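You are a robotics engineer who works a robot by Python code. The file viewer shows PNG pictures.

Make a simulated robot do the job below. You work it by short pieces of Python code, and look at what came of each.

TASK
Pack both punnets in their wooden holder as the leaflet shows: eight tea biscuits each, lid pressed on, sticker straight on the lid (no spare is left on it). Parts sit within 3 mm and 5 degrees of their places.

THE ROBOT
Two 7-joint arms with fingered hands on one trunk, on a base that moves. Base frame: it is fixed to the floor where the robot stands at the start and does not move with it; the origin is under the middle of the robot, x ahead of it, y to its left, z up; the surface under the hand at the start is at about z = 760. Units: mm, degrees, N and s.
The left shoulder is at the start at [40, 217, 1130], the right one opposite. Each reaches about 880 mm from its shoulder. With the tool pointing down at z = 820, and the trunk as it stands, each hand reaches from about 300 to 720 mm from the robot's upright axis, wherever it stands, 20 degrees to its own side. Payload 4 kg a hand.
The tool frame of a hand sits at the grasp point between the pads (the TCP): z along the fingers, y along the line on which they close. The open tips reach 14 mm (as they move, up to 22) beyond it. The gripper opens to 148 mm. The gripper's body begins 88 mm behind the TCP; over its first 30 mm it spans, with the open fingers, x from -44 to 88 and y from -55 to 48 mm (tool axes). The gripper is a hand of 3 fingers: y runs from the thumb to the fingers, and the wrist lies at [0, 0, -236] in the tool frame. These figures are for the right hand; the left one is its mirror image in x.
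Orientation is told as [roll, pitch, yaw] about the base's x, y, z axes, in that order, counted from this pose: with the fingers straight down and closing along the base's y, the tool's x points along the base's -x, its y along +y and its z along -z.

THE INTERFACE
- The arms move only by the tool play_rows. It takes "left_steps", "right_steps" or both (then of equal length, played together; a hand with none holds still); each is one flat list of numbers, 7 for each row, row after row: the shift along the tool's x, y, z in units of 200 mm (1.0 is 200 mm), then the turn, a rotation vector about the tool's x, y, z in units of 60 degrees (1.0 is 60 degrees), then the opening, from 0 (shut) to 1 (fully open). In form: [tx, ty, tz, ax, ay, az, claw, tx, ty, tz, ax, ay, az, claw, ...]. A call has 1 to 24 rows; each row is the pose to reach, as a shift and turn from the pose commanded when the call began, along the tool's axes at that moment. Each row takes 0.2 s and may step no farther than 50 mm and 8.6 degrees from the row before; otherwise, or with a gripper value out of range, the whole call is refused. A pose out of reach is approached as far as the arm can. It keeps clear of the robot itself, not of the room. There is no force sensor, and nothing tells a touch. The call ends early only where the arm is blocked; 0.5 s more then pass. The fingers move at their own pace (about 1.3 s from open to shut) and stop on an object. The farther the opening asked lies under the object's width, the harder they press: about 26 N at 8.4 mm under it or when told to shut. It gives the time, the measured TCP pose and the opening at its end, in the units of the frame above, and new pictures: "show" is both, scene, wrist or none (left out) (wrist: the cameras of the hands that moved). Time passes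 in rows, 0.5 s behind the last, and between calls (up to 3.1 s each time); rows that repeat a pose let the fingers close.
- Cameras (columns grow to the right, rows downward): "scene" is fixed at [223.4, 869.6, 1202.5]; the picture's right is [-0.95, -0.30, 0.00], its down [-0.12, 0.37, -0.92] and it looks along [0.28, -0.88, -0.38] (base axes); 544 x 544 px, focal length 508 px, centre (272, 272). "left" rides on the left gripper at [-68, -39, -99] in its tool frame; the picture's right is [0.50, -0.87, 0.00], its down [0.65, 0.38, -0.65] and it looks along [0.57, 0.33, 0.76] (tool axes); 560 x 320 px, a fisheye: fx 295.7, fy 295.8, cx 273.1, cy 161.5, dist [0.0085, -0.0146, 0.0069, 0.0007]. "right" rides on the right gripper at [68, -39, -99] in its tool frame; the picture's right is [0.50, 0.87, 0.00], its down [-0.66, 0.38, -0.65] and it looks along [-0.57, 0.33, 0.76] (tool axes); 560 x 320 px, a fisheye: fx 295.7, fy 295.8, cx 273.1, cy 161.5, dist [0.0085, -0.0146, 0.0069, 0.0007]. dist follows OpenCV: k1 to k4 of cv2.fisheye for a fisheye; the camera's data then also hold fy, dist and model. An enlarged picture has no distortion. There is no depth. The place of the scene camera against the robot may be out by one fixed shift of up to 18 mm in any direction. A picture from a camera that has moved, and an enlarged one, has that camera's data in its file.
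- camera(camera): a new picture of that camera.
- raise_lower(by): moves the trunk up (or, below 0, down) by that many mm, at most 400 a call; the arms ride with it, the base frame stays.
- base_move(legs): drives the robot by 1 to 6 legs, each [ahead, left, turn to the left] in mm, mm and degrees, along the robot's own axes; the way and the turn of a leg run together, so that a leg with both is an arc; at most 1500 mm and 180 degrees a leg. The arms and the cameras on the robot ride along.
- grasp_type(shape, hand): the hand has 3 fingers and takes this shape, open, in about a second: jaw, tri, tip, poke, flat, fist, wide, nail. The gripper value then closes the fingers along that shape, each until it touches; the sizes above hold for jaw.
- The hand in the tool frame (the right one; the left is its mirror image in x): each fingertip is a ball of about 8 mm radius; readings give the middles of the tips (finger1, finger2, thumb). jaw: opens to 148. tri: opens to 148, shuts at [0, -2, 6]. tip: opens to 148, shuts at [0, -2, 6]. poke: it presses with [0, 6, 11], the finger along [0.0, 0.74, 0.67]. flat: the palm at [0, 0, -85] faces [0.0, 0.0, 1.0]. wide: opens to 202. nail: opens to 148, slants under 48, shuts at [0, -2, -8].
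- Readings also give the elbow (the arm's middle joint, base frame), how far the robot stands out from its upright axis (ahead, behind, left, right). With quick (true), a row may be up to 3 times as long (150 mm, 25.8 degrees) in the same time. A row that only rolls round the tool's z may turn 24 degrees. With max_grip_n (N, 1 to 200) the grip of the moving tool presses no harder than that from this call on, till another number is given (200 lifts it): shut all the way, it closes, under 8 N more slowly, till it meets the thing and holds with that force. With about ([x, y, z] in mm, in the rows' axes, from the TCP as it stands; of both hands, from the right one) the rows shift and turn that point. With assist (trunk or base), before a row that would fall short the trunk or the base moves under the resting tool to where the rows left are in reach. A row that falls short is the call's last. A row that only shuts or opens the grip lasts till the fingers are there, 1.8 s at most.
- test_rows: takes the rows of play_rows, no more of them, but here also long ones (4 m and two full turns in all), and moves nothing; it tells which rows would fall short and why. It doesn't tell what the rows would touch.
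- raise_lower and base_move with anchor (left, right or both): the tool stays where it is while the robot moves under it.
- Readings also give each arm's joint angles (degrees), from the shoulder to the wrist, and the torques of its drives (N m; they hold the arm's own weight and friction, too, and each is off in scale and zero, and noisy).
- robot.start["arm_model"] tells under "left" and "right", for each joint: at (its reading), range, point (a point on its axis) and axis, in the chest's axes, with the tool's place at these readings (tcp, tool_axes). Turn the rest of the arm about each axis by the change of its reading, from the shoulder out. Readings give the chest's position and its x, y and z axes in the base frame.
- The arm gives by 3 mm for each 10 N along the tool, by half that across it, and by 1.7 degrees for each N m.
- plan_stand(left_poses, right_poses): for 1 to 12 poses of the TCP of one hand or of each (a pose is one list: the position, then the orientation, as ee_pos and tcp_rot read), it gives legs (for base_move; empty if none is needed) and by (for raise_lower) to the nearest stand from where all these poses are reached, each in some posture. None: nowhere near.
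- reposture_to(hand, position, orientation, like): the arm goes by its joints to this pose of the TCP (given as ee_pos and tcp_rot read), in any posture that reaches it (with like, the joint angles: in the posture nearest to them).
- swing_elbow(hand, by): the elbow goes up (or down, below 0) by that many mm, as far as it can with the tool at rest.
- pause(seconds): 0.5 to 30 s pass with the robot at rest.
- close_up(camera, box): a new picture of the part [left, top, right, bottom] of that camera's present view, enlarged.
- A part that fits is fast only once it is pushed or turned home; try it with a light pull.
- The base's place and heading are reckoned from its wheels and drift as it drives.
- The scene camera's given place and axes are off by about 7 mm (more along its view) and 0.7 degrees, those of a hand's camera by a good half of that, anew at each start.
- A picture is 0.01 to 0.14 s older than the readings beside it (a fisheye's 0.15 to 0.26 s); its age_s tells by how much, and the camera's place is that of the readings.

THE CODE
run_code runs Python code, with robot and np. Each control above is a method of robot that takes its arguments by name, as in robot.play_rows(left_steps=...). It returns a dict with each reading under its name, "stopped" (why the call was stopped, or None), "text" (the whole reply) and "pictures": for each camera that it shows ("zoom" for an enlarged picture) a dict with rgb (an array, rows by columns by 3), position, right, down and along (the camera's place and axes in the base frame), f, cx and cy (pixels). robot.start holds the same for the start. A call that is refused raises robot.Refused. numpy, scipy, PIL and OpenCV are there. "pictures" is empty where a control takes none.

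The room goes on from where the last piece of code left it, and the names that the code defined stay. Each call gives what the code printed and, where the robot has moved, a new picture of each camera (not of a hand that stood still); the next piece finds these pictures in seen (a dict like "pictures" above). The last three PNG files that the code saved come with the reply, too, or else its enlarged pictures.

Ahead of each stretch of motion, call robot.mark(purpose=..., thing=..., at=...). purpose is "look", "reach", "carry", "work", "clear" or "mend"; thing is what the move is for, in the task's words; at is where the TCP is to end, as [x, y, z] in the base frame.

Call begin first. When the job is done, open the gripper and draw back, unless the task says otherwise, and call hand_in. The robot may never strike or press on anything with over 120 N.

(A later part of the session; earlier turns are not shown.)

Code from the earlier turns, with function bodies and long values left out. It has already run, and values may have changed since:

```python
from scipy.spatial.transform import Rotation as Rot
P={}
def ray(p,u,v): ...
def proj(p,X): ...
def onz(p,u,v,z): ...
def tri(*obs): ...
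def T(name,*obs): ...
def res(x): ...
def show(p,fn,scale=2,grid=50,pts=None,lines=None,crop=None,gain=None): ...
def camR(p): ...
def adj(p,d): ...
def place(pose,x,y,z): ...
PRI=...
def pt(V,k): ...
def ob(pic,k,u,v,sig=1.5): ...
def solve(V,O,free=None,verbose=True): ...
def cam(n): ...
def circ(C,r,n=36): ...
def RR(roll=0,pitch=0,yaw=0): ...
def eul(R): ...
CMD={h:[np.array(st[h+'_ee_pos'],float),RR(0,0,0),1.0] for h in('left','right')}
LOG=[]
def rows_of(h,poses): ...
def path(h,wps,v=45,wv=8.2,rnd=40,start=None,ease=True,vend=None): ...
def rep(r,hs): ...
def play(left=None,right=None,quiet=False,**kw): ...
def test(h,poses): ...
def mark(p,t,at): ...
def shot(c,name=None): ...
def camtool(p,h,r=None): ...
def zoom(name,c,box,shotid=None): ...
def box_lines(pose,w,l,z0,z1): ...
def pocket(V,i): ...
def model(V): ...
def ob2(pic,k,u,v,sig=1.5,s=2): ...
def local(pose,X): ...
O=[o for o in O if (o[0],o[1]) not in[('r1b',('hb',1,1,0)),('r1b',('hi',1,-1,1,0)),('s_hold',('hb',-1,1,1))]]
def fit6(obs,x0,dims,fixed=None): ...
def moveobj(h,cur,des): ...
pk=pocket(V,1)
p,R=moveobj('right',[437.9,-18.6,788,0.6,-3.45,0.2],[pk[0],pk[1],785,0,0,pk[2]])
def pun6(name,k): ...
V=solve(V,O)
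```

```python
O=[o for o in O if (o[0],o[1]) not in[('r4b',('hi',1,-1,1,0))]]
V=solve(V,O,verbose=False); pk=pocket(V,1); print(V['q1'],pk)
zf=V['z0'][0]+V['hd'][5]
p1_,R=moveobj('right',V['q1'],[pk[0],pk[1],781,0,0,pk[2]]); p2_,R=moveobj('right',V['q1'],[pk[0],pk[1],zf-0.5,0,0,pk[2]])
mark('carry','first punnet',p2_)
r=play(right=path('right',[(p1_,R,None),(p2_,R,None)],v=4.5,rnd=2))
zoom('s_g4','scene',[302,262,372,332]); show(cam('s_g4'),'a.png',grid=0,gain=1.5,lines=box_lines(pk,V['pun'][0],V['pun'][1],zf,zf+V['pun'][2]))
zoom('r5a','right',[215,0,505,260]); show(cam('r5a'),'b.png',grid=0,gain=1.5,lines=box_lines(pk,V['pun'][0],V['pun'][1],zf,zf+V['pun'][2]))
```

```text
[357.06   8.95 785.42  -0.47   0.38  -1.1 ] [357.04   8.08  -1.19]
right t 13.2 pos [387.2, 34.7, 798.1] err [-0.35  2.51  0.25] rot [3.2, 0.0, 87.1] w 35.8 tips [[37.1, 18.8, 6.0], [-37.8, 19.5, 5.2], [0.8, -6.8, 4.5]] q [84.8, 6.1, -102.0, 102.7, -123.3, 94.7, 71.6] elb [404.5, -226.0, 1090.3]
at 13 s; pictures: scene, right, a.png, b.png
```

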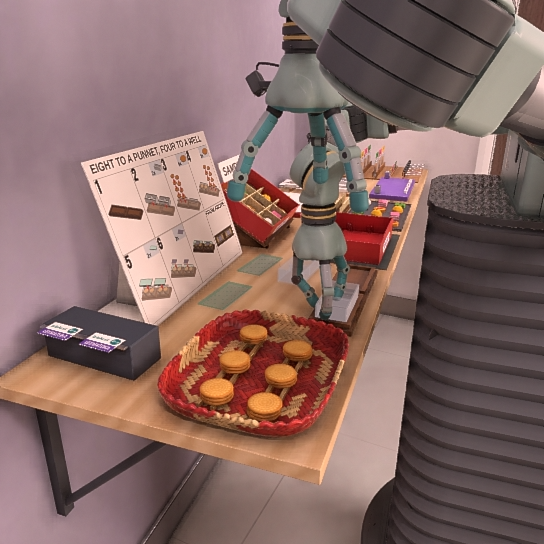

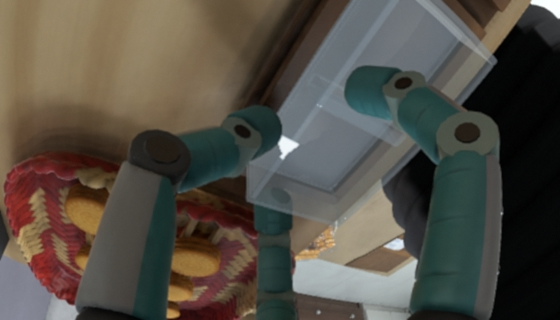

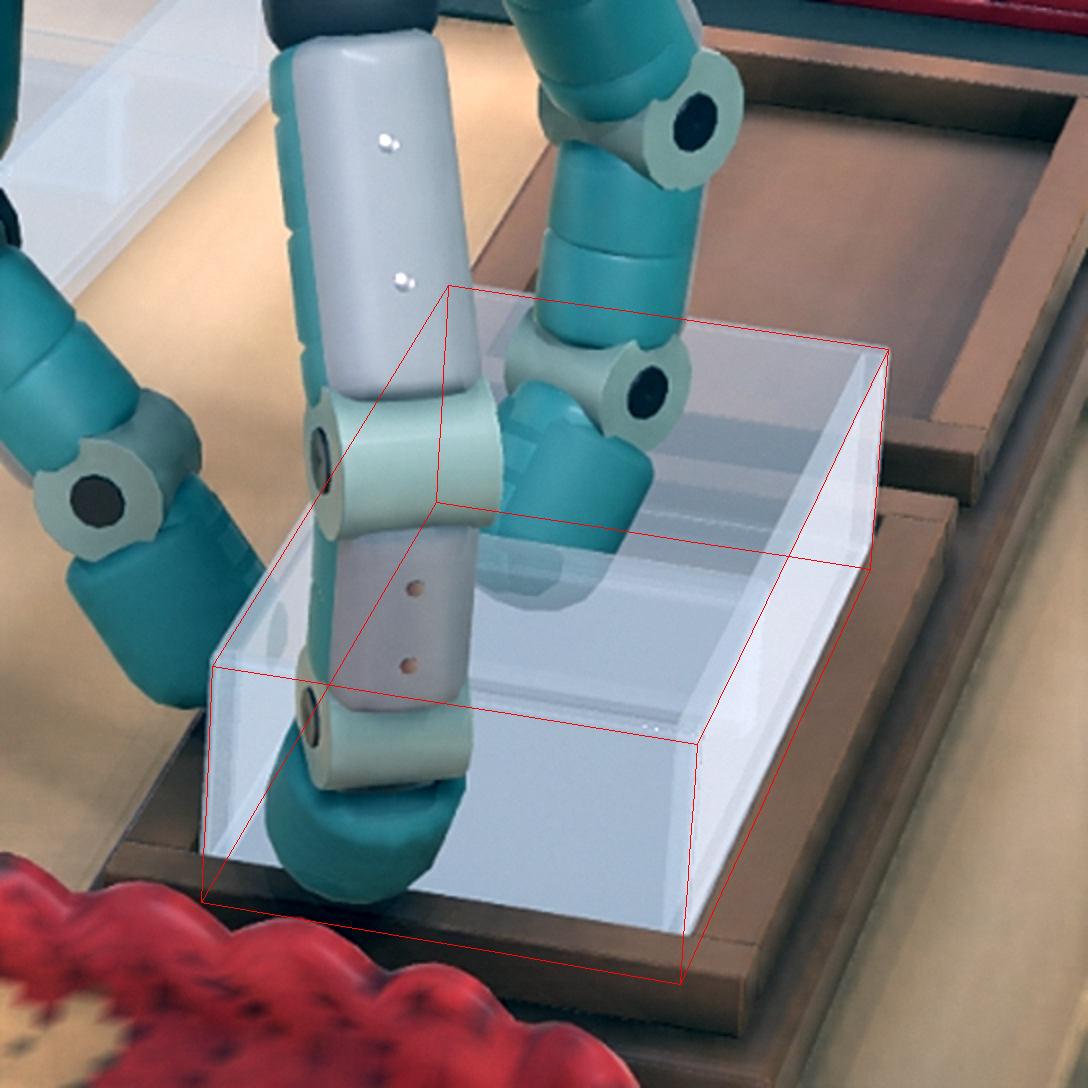

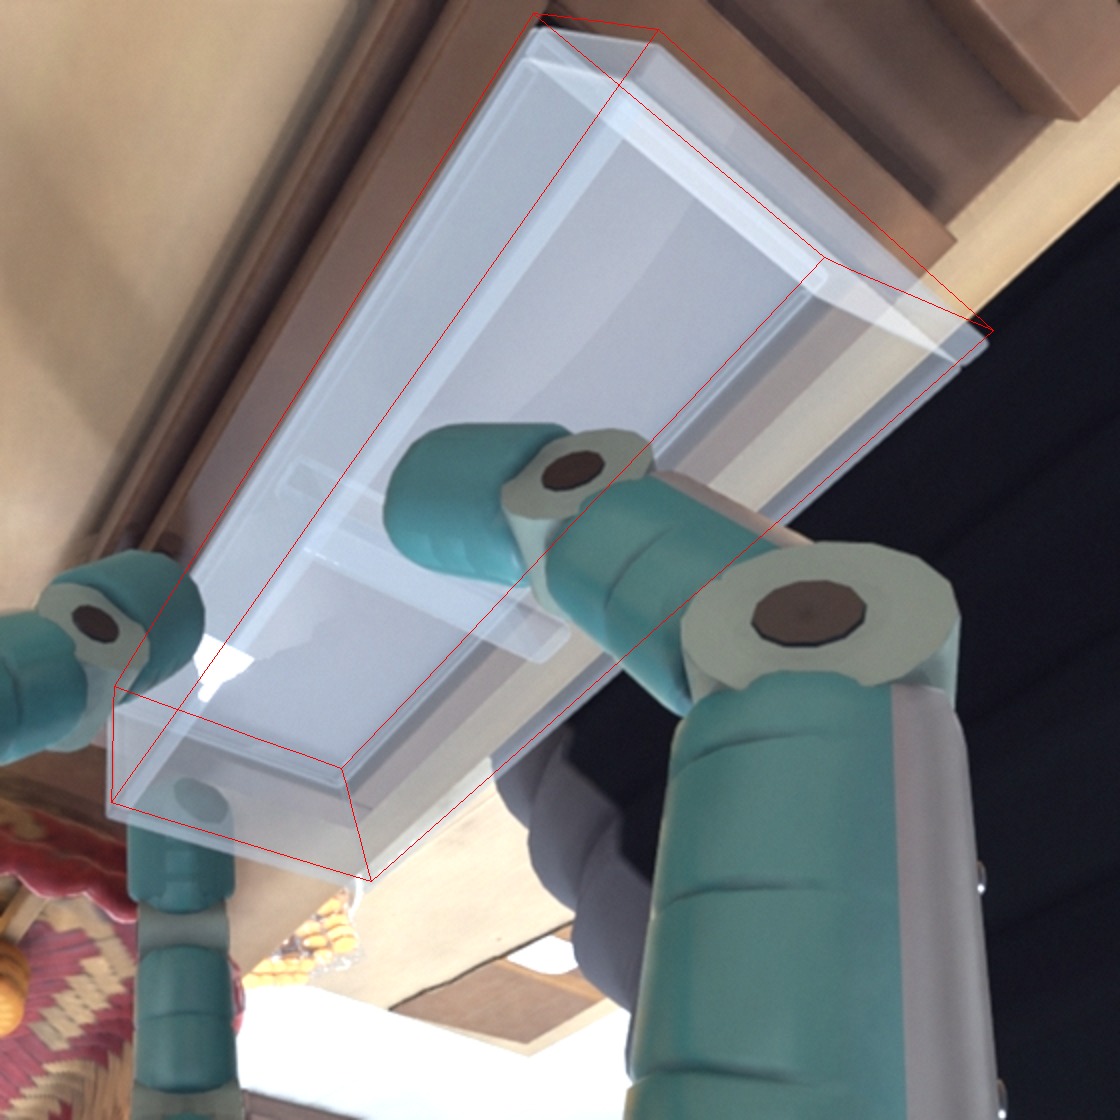

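```python
BIAS={'right':np.array([-0.5,2.0,0.]),'left':np.array([0,-1.5,-0.5])}
mark('clear','first punnet',CMD['right'][0]+[0,0,45])
p,R,_=CMD['right']
r=play(right=[(p,R,88/148)],quiet=True)
yw=90+V['p2'][2]; R2=RR(yaw=yw); g2=np.r_[V['p2'][:2],786]+12*R2[:,1]-BIAS['right']; print(g2)
mark('reach','second punnet',g2)
r=play(right=path('right',[(p+[0,0,55],None,None),(g2+[0,0,67],R2,96),(g2+[0,0,35],R2,96)],v=42,rnd=22))
zoom('s_g5','scene',[302,262,372,332]); show(cam('s_g5'),'a.png',grid=0,gain=1.5,lines=box_lines(pk,V['pun'][0],V['pun'][1],zf,zf+V['pun'][2]))
zoom('r6a','right',[175,0,415,220]); show(cam('r6a'),'b.png',grid=0,gain=1.5,lines=model(V))
zoom('r6b','right',[290,60,530,260]); show(cam('r6b'),'c.png',grid=0,gain=1.5,lines=model(V))
```

```text
[ 463.31 -154.92  786.  ]
right t 17.8 pos [462.7, -155.3, 819.0] err [-0.61 -0.38 -2.  ] rot [-0.1, -0.1, 83.9] w 95.9 tips [[47.9, 27.9, 5.9], [-48.1, 27.4, 6.8], [0.0, -54.8, 6.6]] q [90.5, 33.4, -104.5, 108.5, -122.2, 92.0, 54.3] elb [360.9, -393.7, 1125.8]
at 18 s; pictures: scene, right, a.png, b.png, c.png
```

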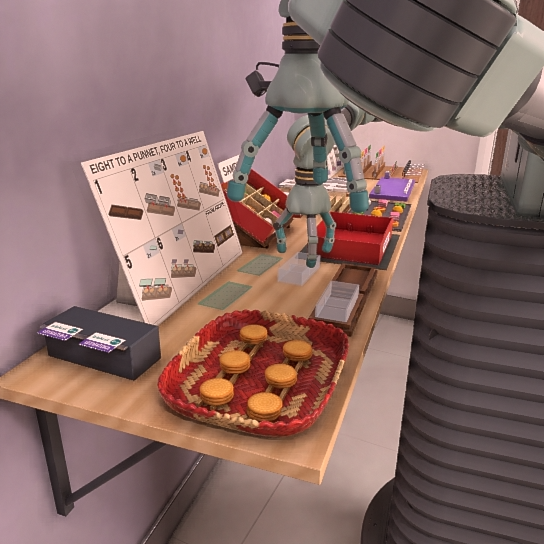

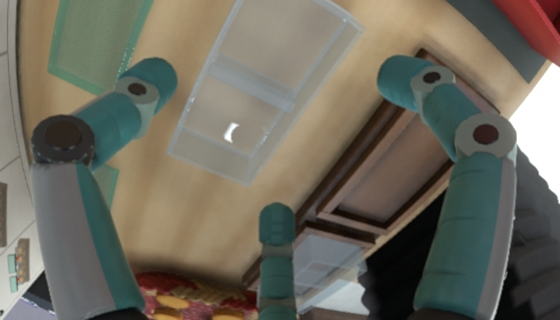

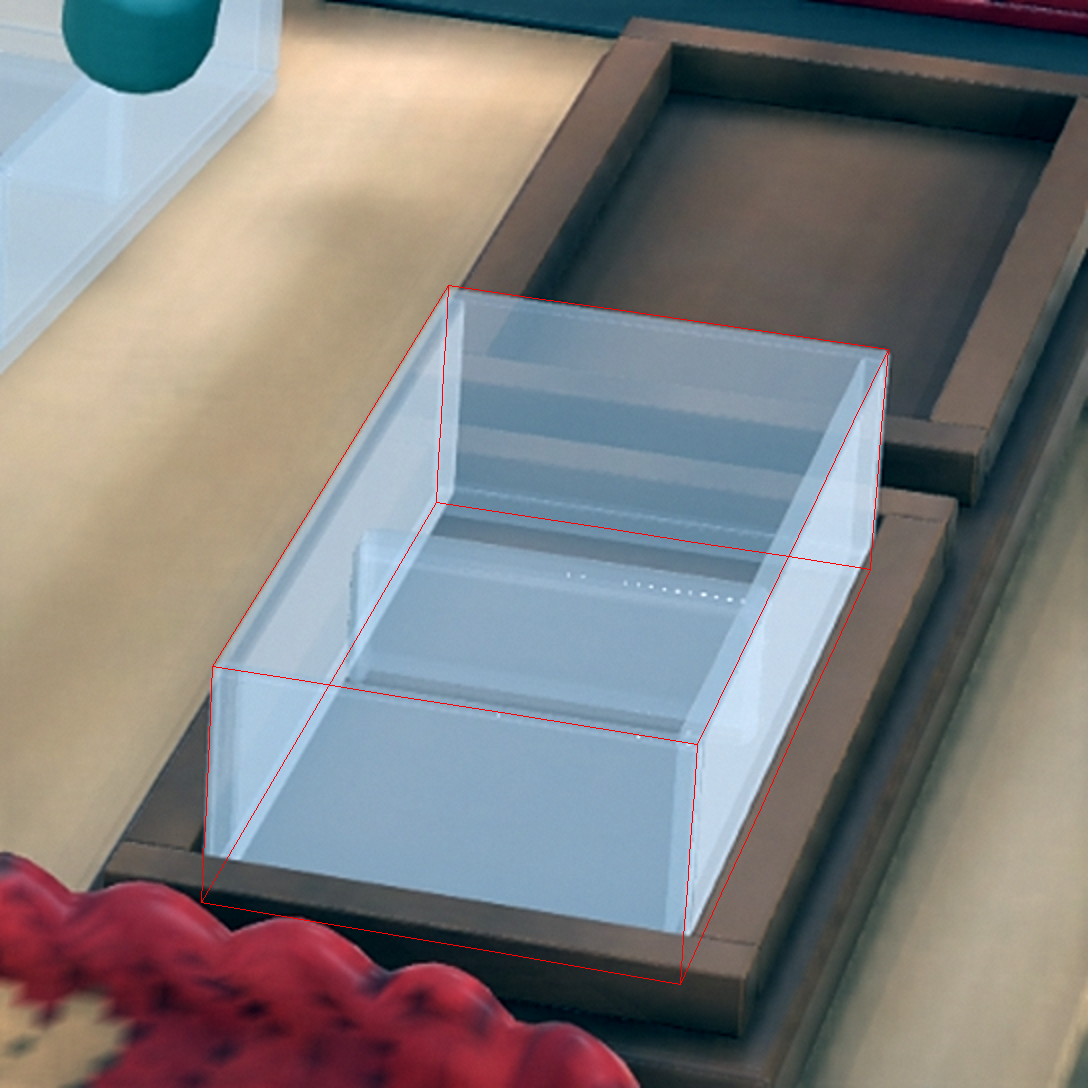

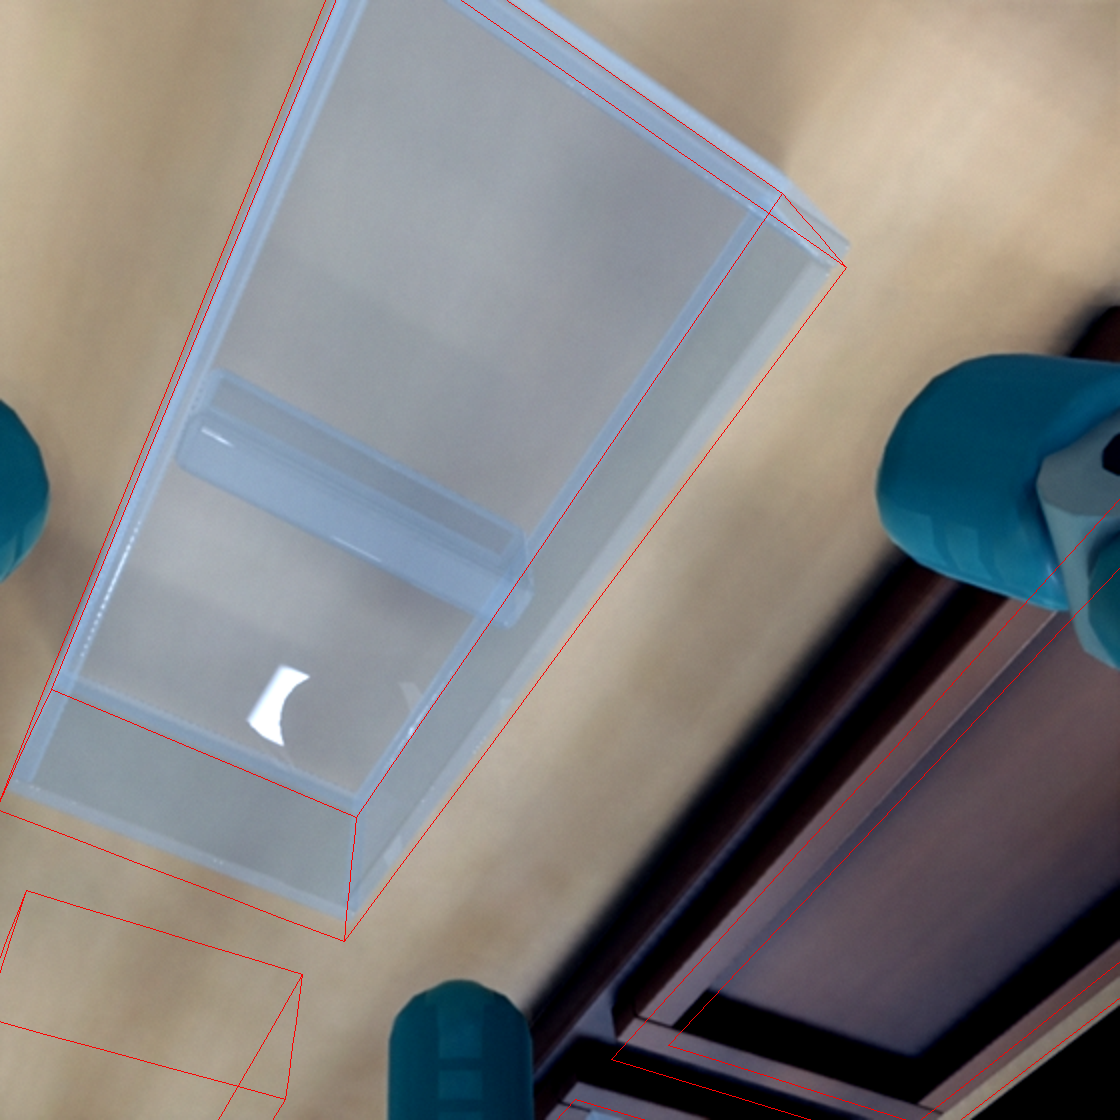

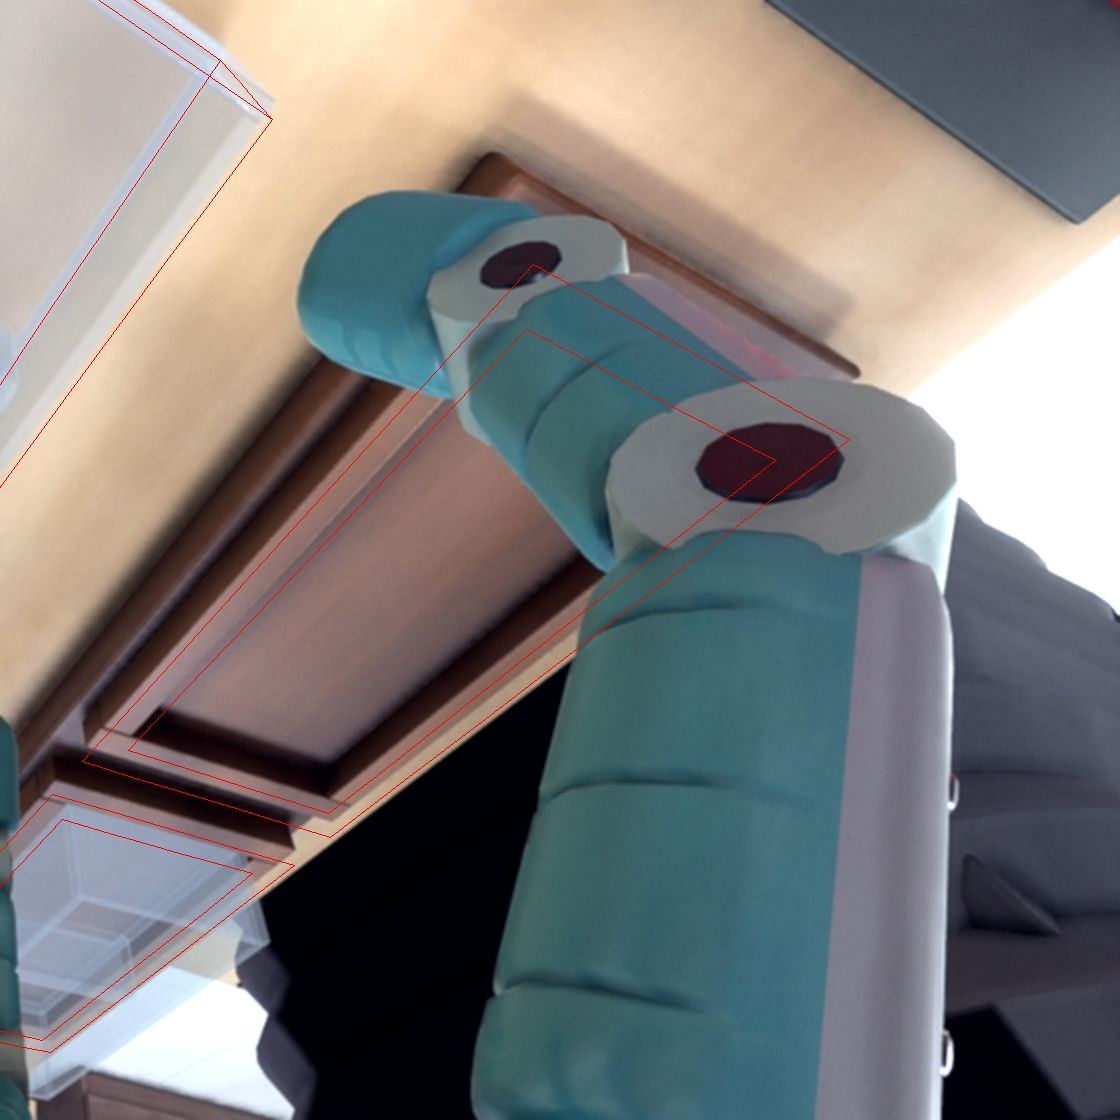

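```python
for k,u,v in [(('pun','p2',1,1,1),8,788),(('pun','p2',-1,1,1),350,921),(('pun','p2',-1,-1,1),851,244),(('pun','p2',-1,-1,0),785,176),(('hi',-1,1,1,1),672,1026)]: ob2('r6a',k,u,v)
for k,u,v in [(('hi',-1,1,1,1),132,737),(('hi',-1,-1,1,1),327,796),(('ho',-1,1,1,1),88,747),(('ho',-1,-1,1,1),330,820),(('ho',1,1,-1,1),55,781),(('ho',1,-1,-1,1),294,848),(('hi',1,-1,-1,1),250,857)]: ob2('r6b',k,u,v)
for k in PRI:
    if k.startswith('n_'): PRI[k]=(np.zeros(6),np.array([1.5,1.5,1.5,.15,.15,.15]))
V=solve(V,O)
SH={'r1a':0,'r4a':4,'r6a':7}
for i,(rr,c) in enumerate(LOG): print(i,rr['t'],np.array(rr['right_ee_pos'])-c['right'][0])
for n,i in SH.items():
    rr,c=LOG[i]; q=cam(n); Rc=c['right'][1]
    print(n,'cam in cmd tool',Rc.T@(q['position']-c['right'][0]),'in read tool',RR(*rr['right_tcp_rot']).T@(q['position']-rr['right_ee_pos']),'given in cmd tool',Rc.T@(P[n]['position']-c['right'][0]))
```

```text
cost 56.79208168192344 136
s [16.18 -1.08 11.56 -0.05 -0.28 -0.69] +- [3.54 1.96 3.99 0.07 0.2  0.12]
r [-0.35  1.62  1.6  -0.09 -0.49  0.18] +- [0.94 1.22 1.57 0.11 0.18 0.17]
l [ 0.14  0.75  1.03 -0.1   0.01 -0.01] +- [1.7  1.76 2.8  0.22 0.22 0.23]
z0 [759.42] +- [1.67]
pun [ 55.71 115.48  30.24] +- [0.27 0.53 0.24]
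p1 [477.33   6.3   -1.22] +- [0.81 0.85 0.24]
p2 [ 475.02 -155.14   -5.85] +- [0.91 1.02 0.26]
lid [ 56.5  117.13   7.76] +- [0.47 0.68 0.42]
l1 [581.42   9.93  -7.43] +- [1.08 1.11 0.34]
l2 [ 571.89 -168.55   -8.26] +- [1.13 1.25 0.34]
h [355.33 -65.86  -1.24] +- [0.81 0.89 0.22]
hd [ 58.39 117.02  73.28 133.45 147.84  12.09  19.41] +- [0.35 0.62 0.38 0.64 0.66 0.37 0.3 ]
hb [ 83.8  292.63] +- [0.7  1.59]
stk [54.62 35.32 59.73] +- [0.46 0.45 0.59]
s1 [642.88 320.48  -5.21] +- [1.75 1.88 0.54]
s2 [722.67 313.51  -5.11] +- [1.94 2.02 0.57]
ba [469.44 155.47 780.63] +- [1.37 1.8  1.99]
bb [467.28 244.37 780.72] +- [1.53 1.95 1.99]
be [391.6  254.23 779.67] +- [1.54 2.14 2.46]
bf [390.91 328.78 779.45] +- [1.63 2.03 2.31]
tc [298.1  396.39] +- [1.88 2.45]
k1 [592.06 249.09] +- [1.78 1.98]
n_tr3.8 [ 0.27 -0.93  0.94  0.03  0.2  -0.07] +- [0.95 0.9  0.86 0.13 0.14 0.1 ]
q1 [356.97   8.88 784.65  -0.46   0.32  -1.17] +- [0.83 0.9  1.65 0.16 0.24 0.24]
n_tr11.9 [ 0.39 -0.65  0.92  0.06 -0.22 -0.08] +- [0.97 0.87 1.01 0.13 0.16 0.12]
n_tr17.8 [-0.49  1.42 -1.55 -0.11  0.08  0.05] +- [1.02 1.15 0.81 0.14 0.13 0.12]
  big ('s_pun', ('pun', 'p2', -1, -1, 0)) [ 0.16 -3.34]
  big ('r_bask', ('ho', 1, 1, 1, 1)) [4.46 0.07]
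  big ('r_bask', ('hi', 1, 1, 1, 1)) [1.01 3.13]
  big ('r4b', ('hi', 1, -1, 1, 1)) [-3.37 -0.8 ]
0 3.8 [-0.8  2.2  0.6]
1 5.0 [-0.5  2.  -0.1]
2 8.4 [-0.5  2.2  0.1]
3 10.1 [-0.2  2.3 -2.4]
4 11.9 [-0.91  0.69 -0.8 ]
5 13.2 [-0.35  2.51  0.25]
6 15.4 [-0.05  2.31  0.15]
7 17.8 [-0.61 -0.38 -2.  ]
r1a cam in cmd tool [ 64.89 -37.71 -98.15] in read tool [ 66.5  -38.68 -97.9 ] given in cmd tool [ 66.84 -38.73 -99.6 ]
r4a cam in cmd tool [ 64.67 -37.48 -95.82] in read tool [ 65.45 -38.19 -96.66] given in cmd tool [ 66.72 -38.7  -97.1 ]
r6a cam in cmd tool [ 65.81 -36.04 -97.66] in read tool [ 65.   -37.12 -99.7 ] given in cmd tool [ 68.25 -36.47 -95.7 ]
at 18 s; pictures: none, as the robot has not moved
```

```python
BIAS['right']=np.array([-0.5,1.0,-0.5])
R2=RR(yaw=90+V['p2'][2]+0.1); g2=np.r_[V['p2'][:2],785]+12*R2[:,1]-BIAS['right']; print(g2)
mark('reach','second punnet',g2)
r=play(right=path('right',[(g2,R2,90)],v=20)+[(g2,R2,82/148),(g2,R2,75/148)],max_grip_n=5)
zoom('s_g6','scene',[262,232,332,302]); show(cam('s_g6'),'a.png',grid=0,gain=1.5,lines=model(V))
zoom('r7a','right',[150,0,440,260]); show(cam('r7a'),'b.png',grid=0,gain=1.5,lines=model(V))
```

```text
[ 463.58 -154.93  785.5 ]
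right t 19.9 pos [463.8, -154.3, 784.4] err [ 0.22  0.63 -1.1 ] rot [-0.2, -0.1, 83.9] w 73.2 tips [[35.7, 22.0, 6.4], [-36.4, 22.1, 5.8], [1.1, -46.0, 6.4]] q [86.6, 32.8, -105.5, 106.6, -124.8, 89.2, 55.1] elb [359.0, -388.2, 1101.9]
at 20 s; pictures: scene, right, a.png, b.png
```

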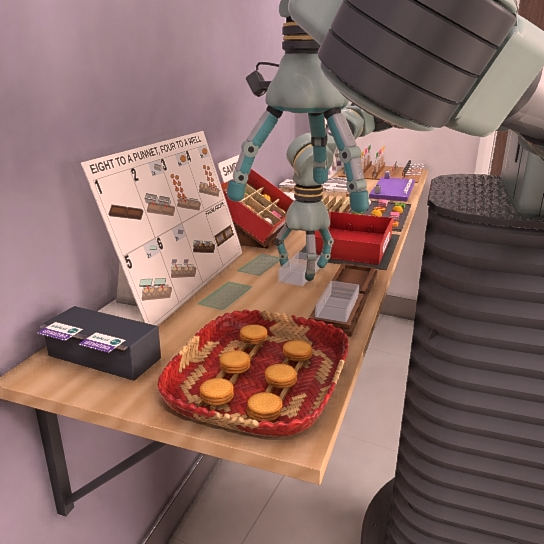

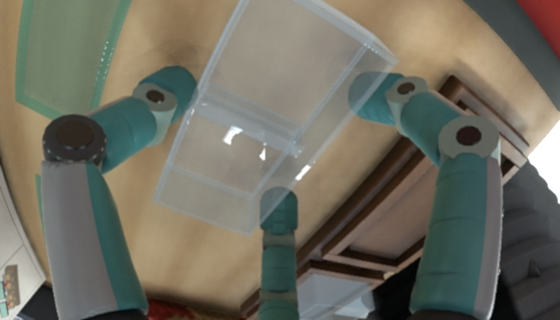

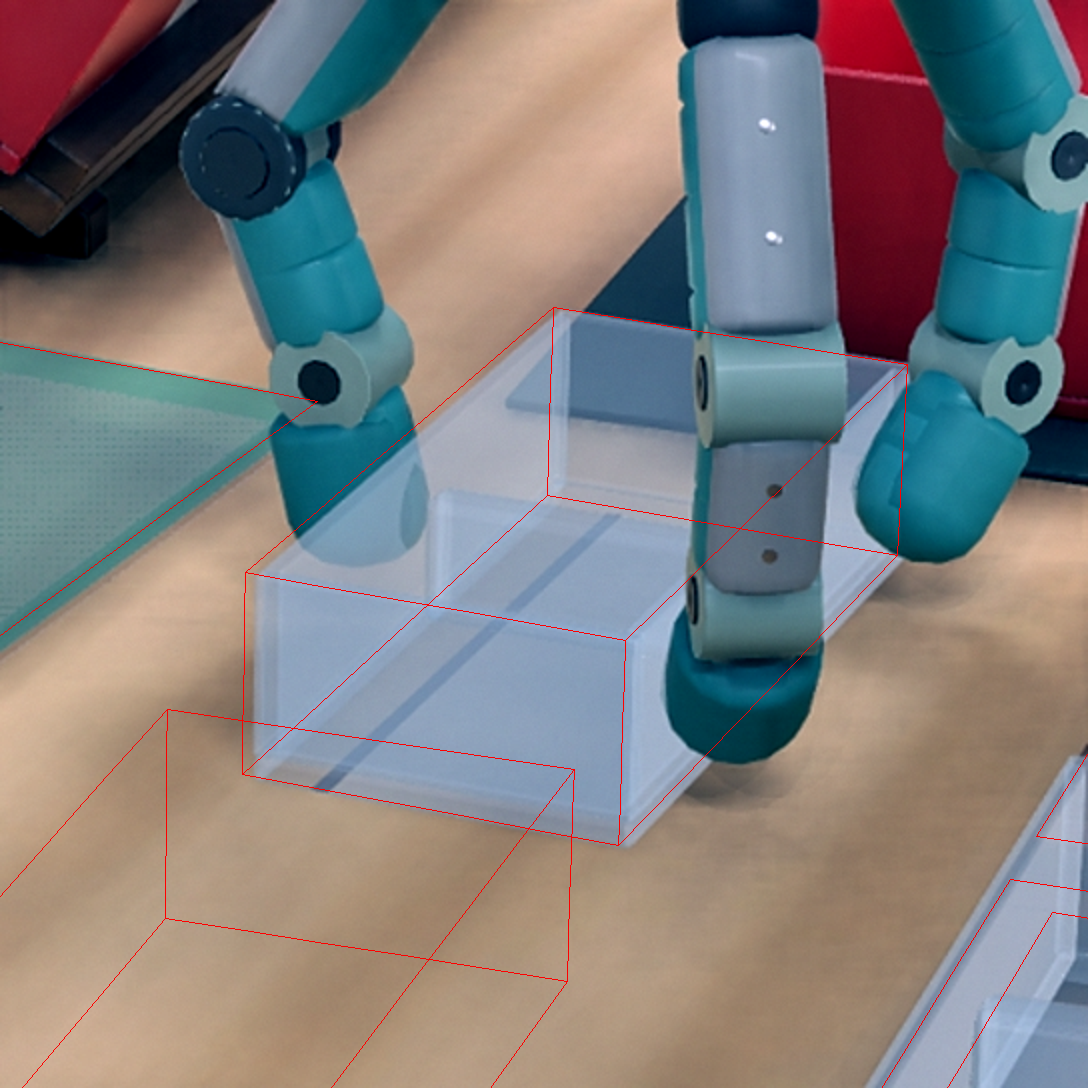

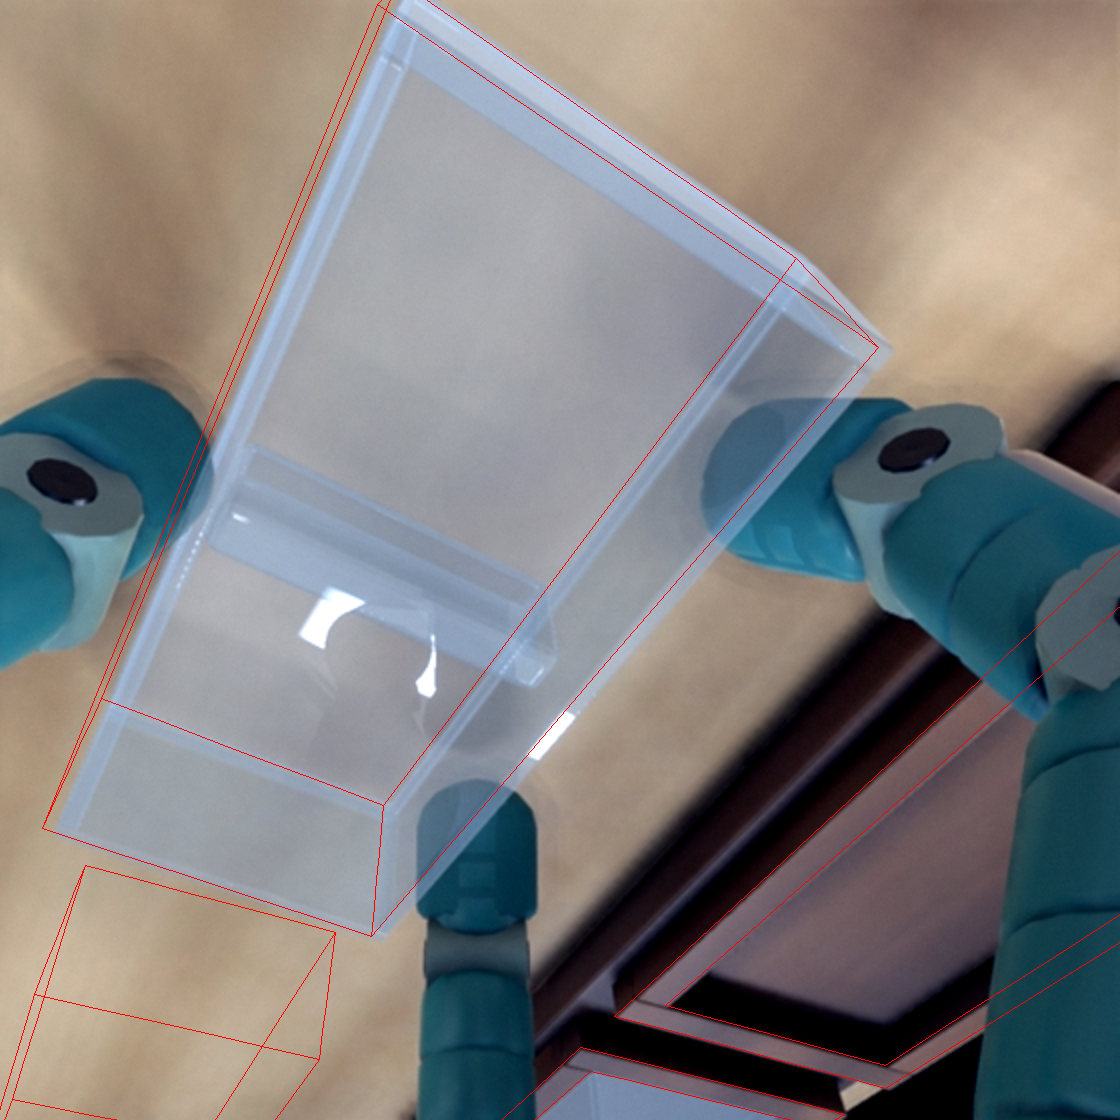

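```python
pk2=pocket(V,-1)
p,R=moveobj('right',[473.7,-155.1,759.4,0,0,-5.85],[pk2[0],pk2[1],785.5,0,0,pk2[2]]); print(p,eul(R))
mark('carry','second punnet',p-[0,0,13])
p0=CMD['right'][0]
r=play(right=path('right',[(p0+[0,0,38],None,None),(p+[0,0,12],R,None),(p,R,None)],v=28,rnd=15))
zoom('s_g7','scene',[315,235,385,305]); show(cam('s_g7'),'a.png',grid=50,gain=1.5,lines=model(V)[-4:])
zoom('r8a','right',[140,0,430,270]); show(cam('r8a'),'b.png',grid=50,gain=1.5)
```

```text
[ 343.63 -140.41  811.6 ] [ 0.    0.   88.86]
right t 22.0 pos [342.6, -138.2, 809.5] err [-1.03  2.21 -2.1 ] rot [-0.1, 0.0, 88.7] w 74.6 tips [[37.0, 21.6, 5.1], [-38.4, 22.7, 5.9], [0.4, -47.6, 5.5]] q [87.1, 34.1, -105.2, 132.9, -132.6, 96.0, 72.6] elb [357.6, -395.6, 1105.9]
at 22 s; pictures: scene, right, a.png, b.png
```

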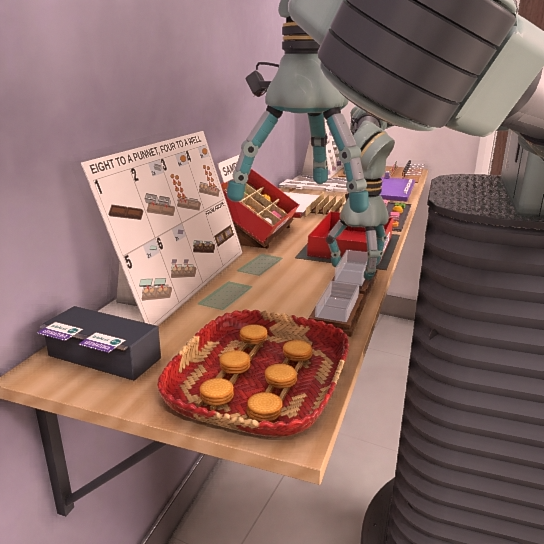

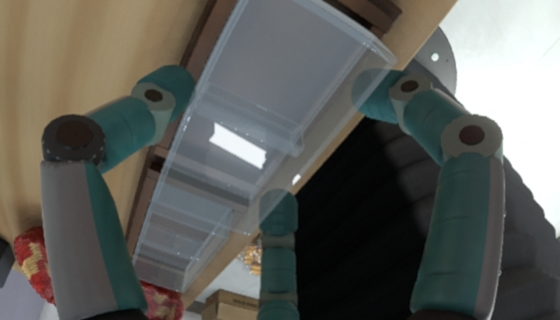

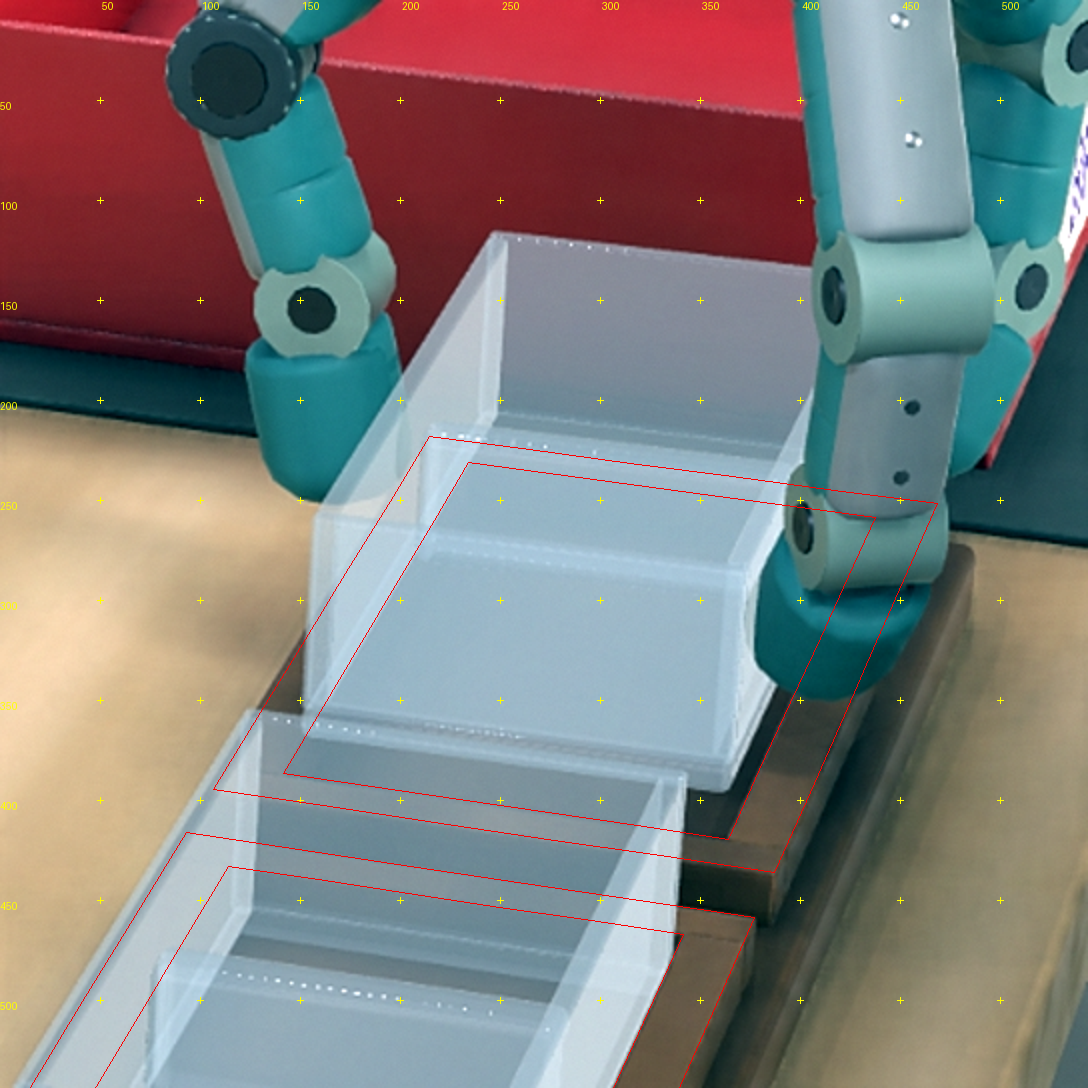

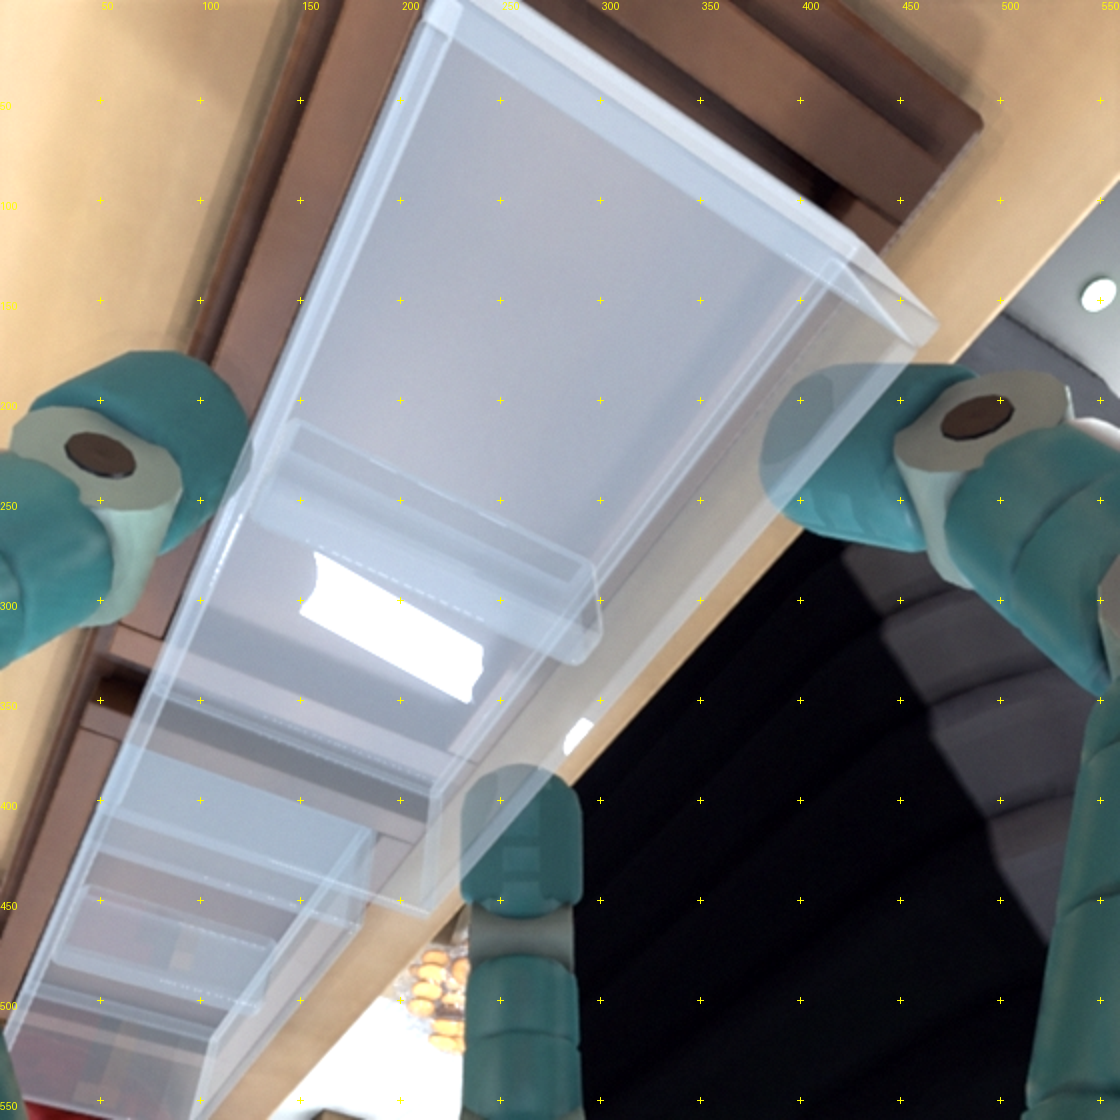

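```python
V['q2']=np.array([354,-140,785,0,0,-1.])
for n,k,u,v in [('s_g7',(1,1,1),313,514),('s_g7',(-1,1,1),743,574),('s_g7',(1,-1,1),494,231),('s_g7',(-1,1,0),727,793),('s_g7',(1,1,0),303,733),
  ('r8a',(-1,1,1),428,916),('r8a',(-1,-1,1),938,324),('r8a',(-1,-1,0),856,240),('r8a',(1,1,1),89,812)]: ob2(n,pun6('q2',k),u,v)
for n,k,u,v in [('r8a',('ho',-1,-1,-1,1),938,168),('r8a',('hi',-1,-1,-1,1),845,190),('r8a',('hi',-1,1,1,1),161,638),('r8a',('ho',-1,1,1,1),110,653),('r8a',('ho',1,1,-1,1),88,700),('r8a',('hi',1,1,-1,1),121,738),('r8a',('hi',-1,-1,1,1),447,750),('r8a',('hi',1,-1,-1,1),378,832)]: ob2(n,k,u,v)
PRI['n_tr22.0']=(np.zeros(6),np.array([1.5,1.5,1.5,.15,.15,.15]))
V=solve(V,O); pk2=pocket(V,-1); print(pk2)
```

```text
cost 80.5686443880756 153
s [17.15 -0.91 10.53 -0.04 -0.35 -0.73] +- [3.46 1.96 3.71 0.07 0.19 0.12]
r [-0.23  2.04  1.3  -0.07 -0.52  0.1 ] +- [0.87 1.22 1.48 0.11 0.18 0.16]
l [ 0.25  0.74  1.12 -0.1   0.03 -0.  ] +- [1.69 1.76 2.81 0.22 0.22 0.23]
z0 [759.17] +- [1.68]
pun [ 55.86 115.84  30.35] +- [0.24 0.48 0.21]
p1 [477.55   6.27  -1.13] +- [0.77 0.8  0.23]
p2 [ 475.49 -155.45   -5.78] +- [0.81 0.88 0.25]
lid [ 56.59 117.34   7.78] +- [0.46 0.65 0.42]
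l1 [581.81   9.96  -7.33] +- [1.01 1.06 0.34]
l2 [ 572.55 -168.89   -8.18] +- [1.02 1.11 0.33]
h [355.59 -66.21  -1.12] +- [0.74 0.79 0.2 ]
hd [ 58.15 117.27  73.21 133.4  147.86  12.15  19.45] +- [0.32 0.55 0.35 0.57 0.58 0.37 0.3 ]
hb [ 83.96 292.94] +- [0.69 1.48]
stk [54.7  35.34 59.66] +- [0.45 0.45 0.57]
s1 [643.02 320.89  -5.14] +- [1.69 1.82 0.54]
s2 [722.94 314.01  -5.04] +- [1.84 1.96 0.57]
ba [469.49 155.53 780.41] +- [1.36 1.78 2.  ]
bb [467.23 244.46 780.44] +- [1.52 1.92 2.  ]
be [391.44 254.1  779.31] +- [1.53 2.13 2.46]
bf [390.7  328.71 779.01] +- [1.63 2.   2.31]
tc [297.89 396.27] +- [1.87 2.41]
k1 [592.18 249.33] +- [1.75 1.94]
n_tr3.8 [ 0.28 -1.38  0.99  0.04  0.19 -0.12] +- [0.89 0.86 0.78 0.13 0.14 0.11]
q1 [357.1    8.55 784.41  -0.45   0.28  -1.07] +- [0.79 0.85 1.66 0.16 0.24 0.23]
n_tr11.9 [ 0.33 -1.29  0.79  0.06 -0.23 -0.12] +- [0.89 0.82 0.9  0.13 0.16 0.13]
n_tr17.8 [-0.71  0.74 -1.83 -0.09  0.06  0.04] +- [0.91 1.01 0.76 0.14 0.13 0.12]
q2 [ 352.89 -137.22  786.07    0.22    0.41   -1.23] +- [0.81 0.94 1.68 0.25 0.36 0.28]
n_tr22.0 [ 0.25  1.75  0.14 -0.   -0.04  0.16] +- [0.93 1.   0.83 0.14 0.14 0.14]
  big ('s_pun', ('pun', 'p2', -1, -1, 0)) [ 0.41 -3.18]
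  big ('r_bask', ('ho', 1, 1, 1, 1)) [ 4.32 -0.28]
  big ('r4b', ('hi', 1, -1, 1, 1)) [-3.51 -1.14]
  big ('r8a', ('fn', <function pun6.<locals>.f at 0x7f5fca57cb80>, 'q2', (1, 1, 1))) [ 4.82 -3.29]
  big ('r8a', ('hi', -1, -1, -1, 1)) [4.82 2.26]
[ 354.15 -140.13   -1.12]
at 22 s; pictures: none, as the robot has not moved
```

```python
zf=V['z0'][0]+V['hd'][5]
p1_,R=moveobj('right',V['q2'],[pk2[0],pk2[1],zf+9,0,0,pk2[2]])
r=play(right=path('right',[(p1_,R,None)],v=4))
zoom('s_g8','scene',[315,235,385,305]); show(cam('s_g8'),'a.png',grid=0,gain=1.5,lines=box_lines(pk2,V['pun'][0],V['pun'][1],zf+9,zf+9+V['pun'][2]))
zoom('r9a','right',[140,0,430,270]); show(cam('r9a'),'b.png',grid=50,gain=1.5)
```

```text
right t 22.8 pos [344.0, -140.1, 802.5] err [-0.72  3.14 -3.3 ] rot [-0.2, 0.2, 88.6] w 74.6 tips [[37.0, 21.6, 5.1], [-38.4, 22.7, 5.9], [0.4, -47.6, 5.5]] q [86.6, 34.2, -105.9, 132.3, -133.5, 95.8, 72.2] elb [358.5, -396.9, 1104.2]
at 23 s; pictures: scene, right, a.png, b.png
```

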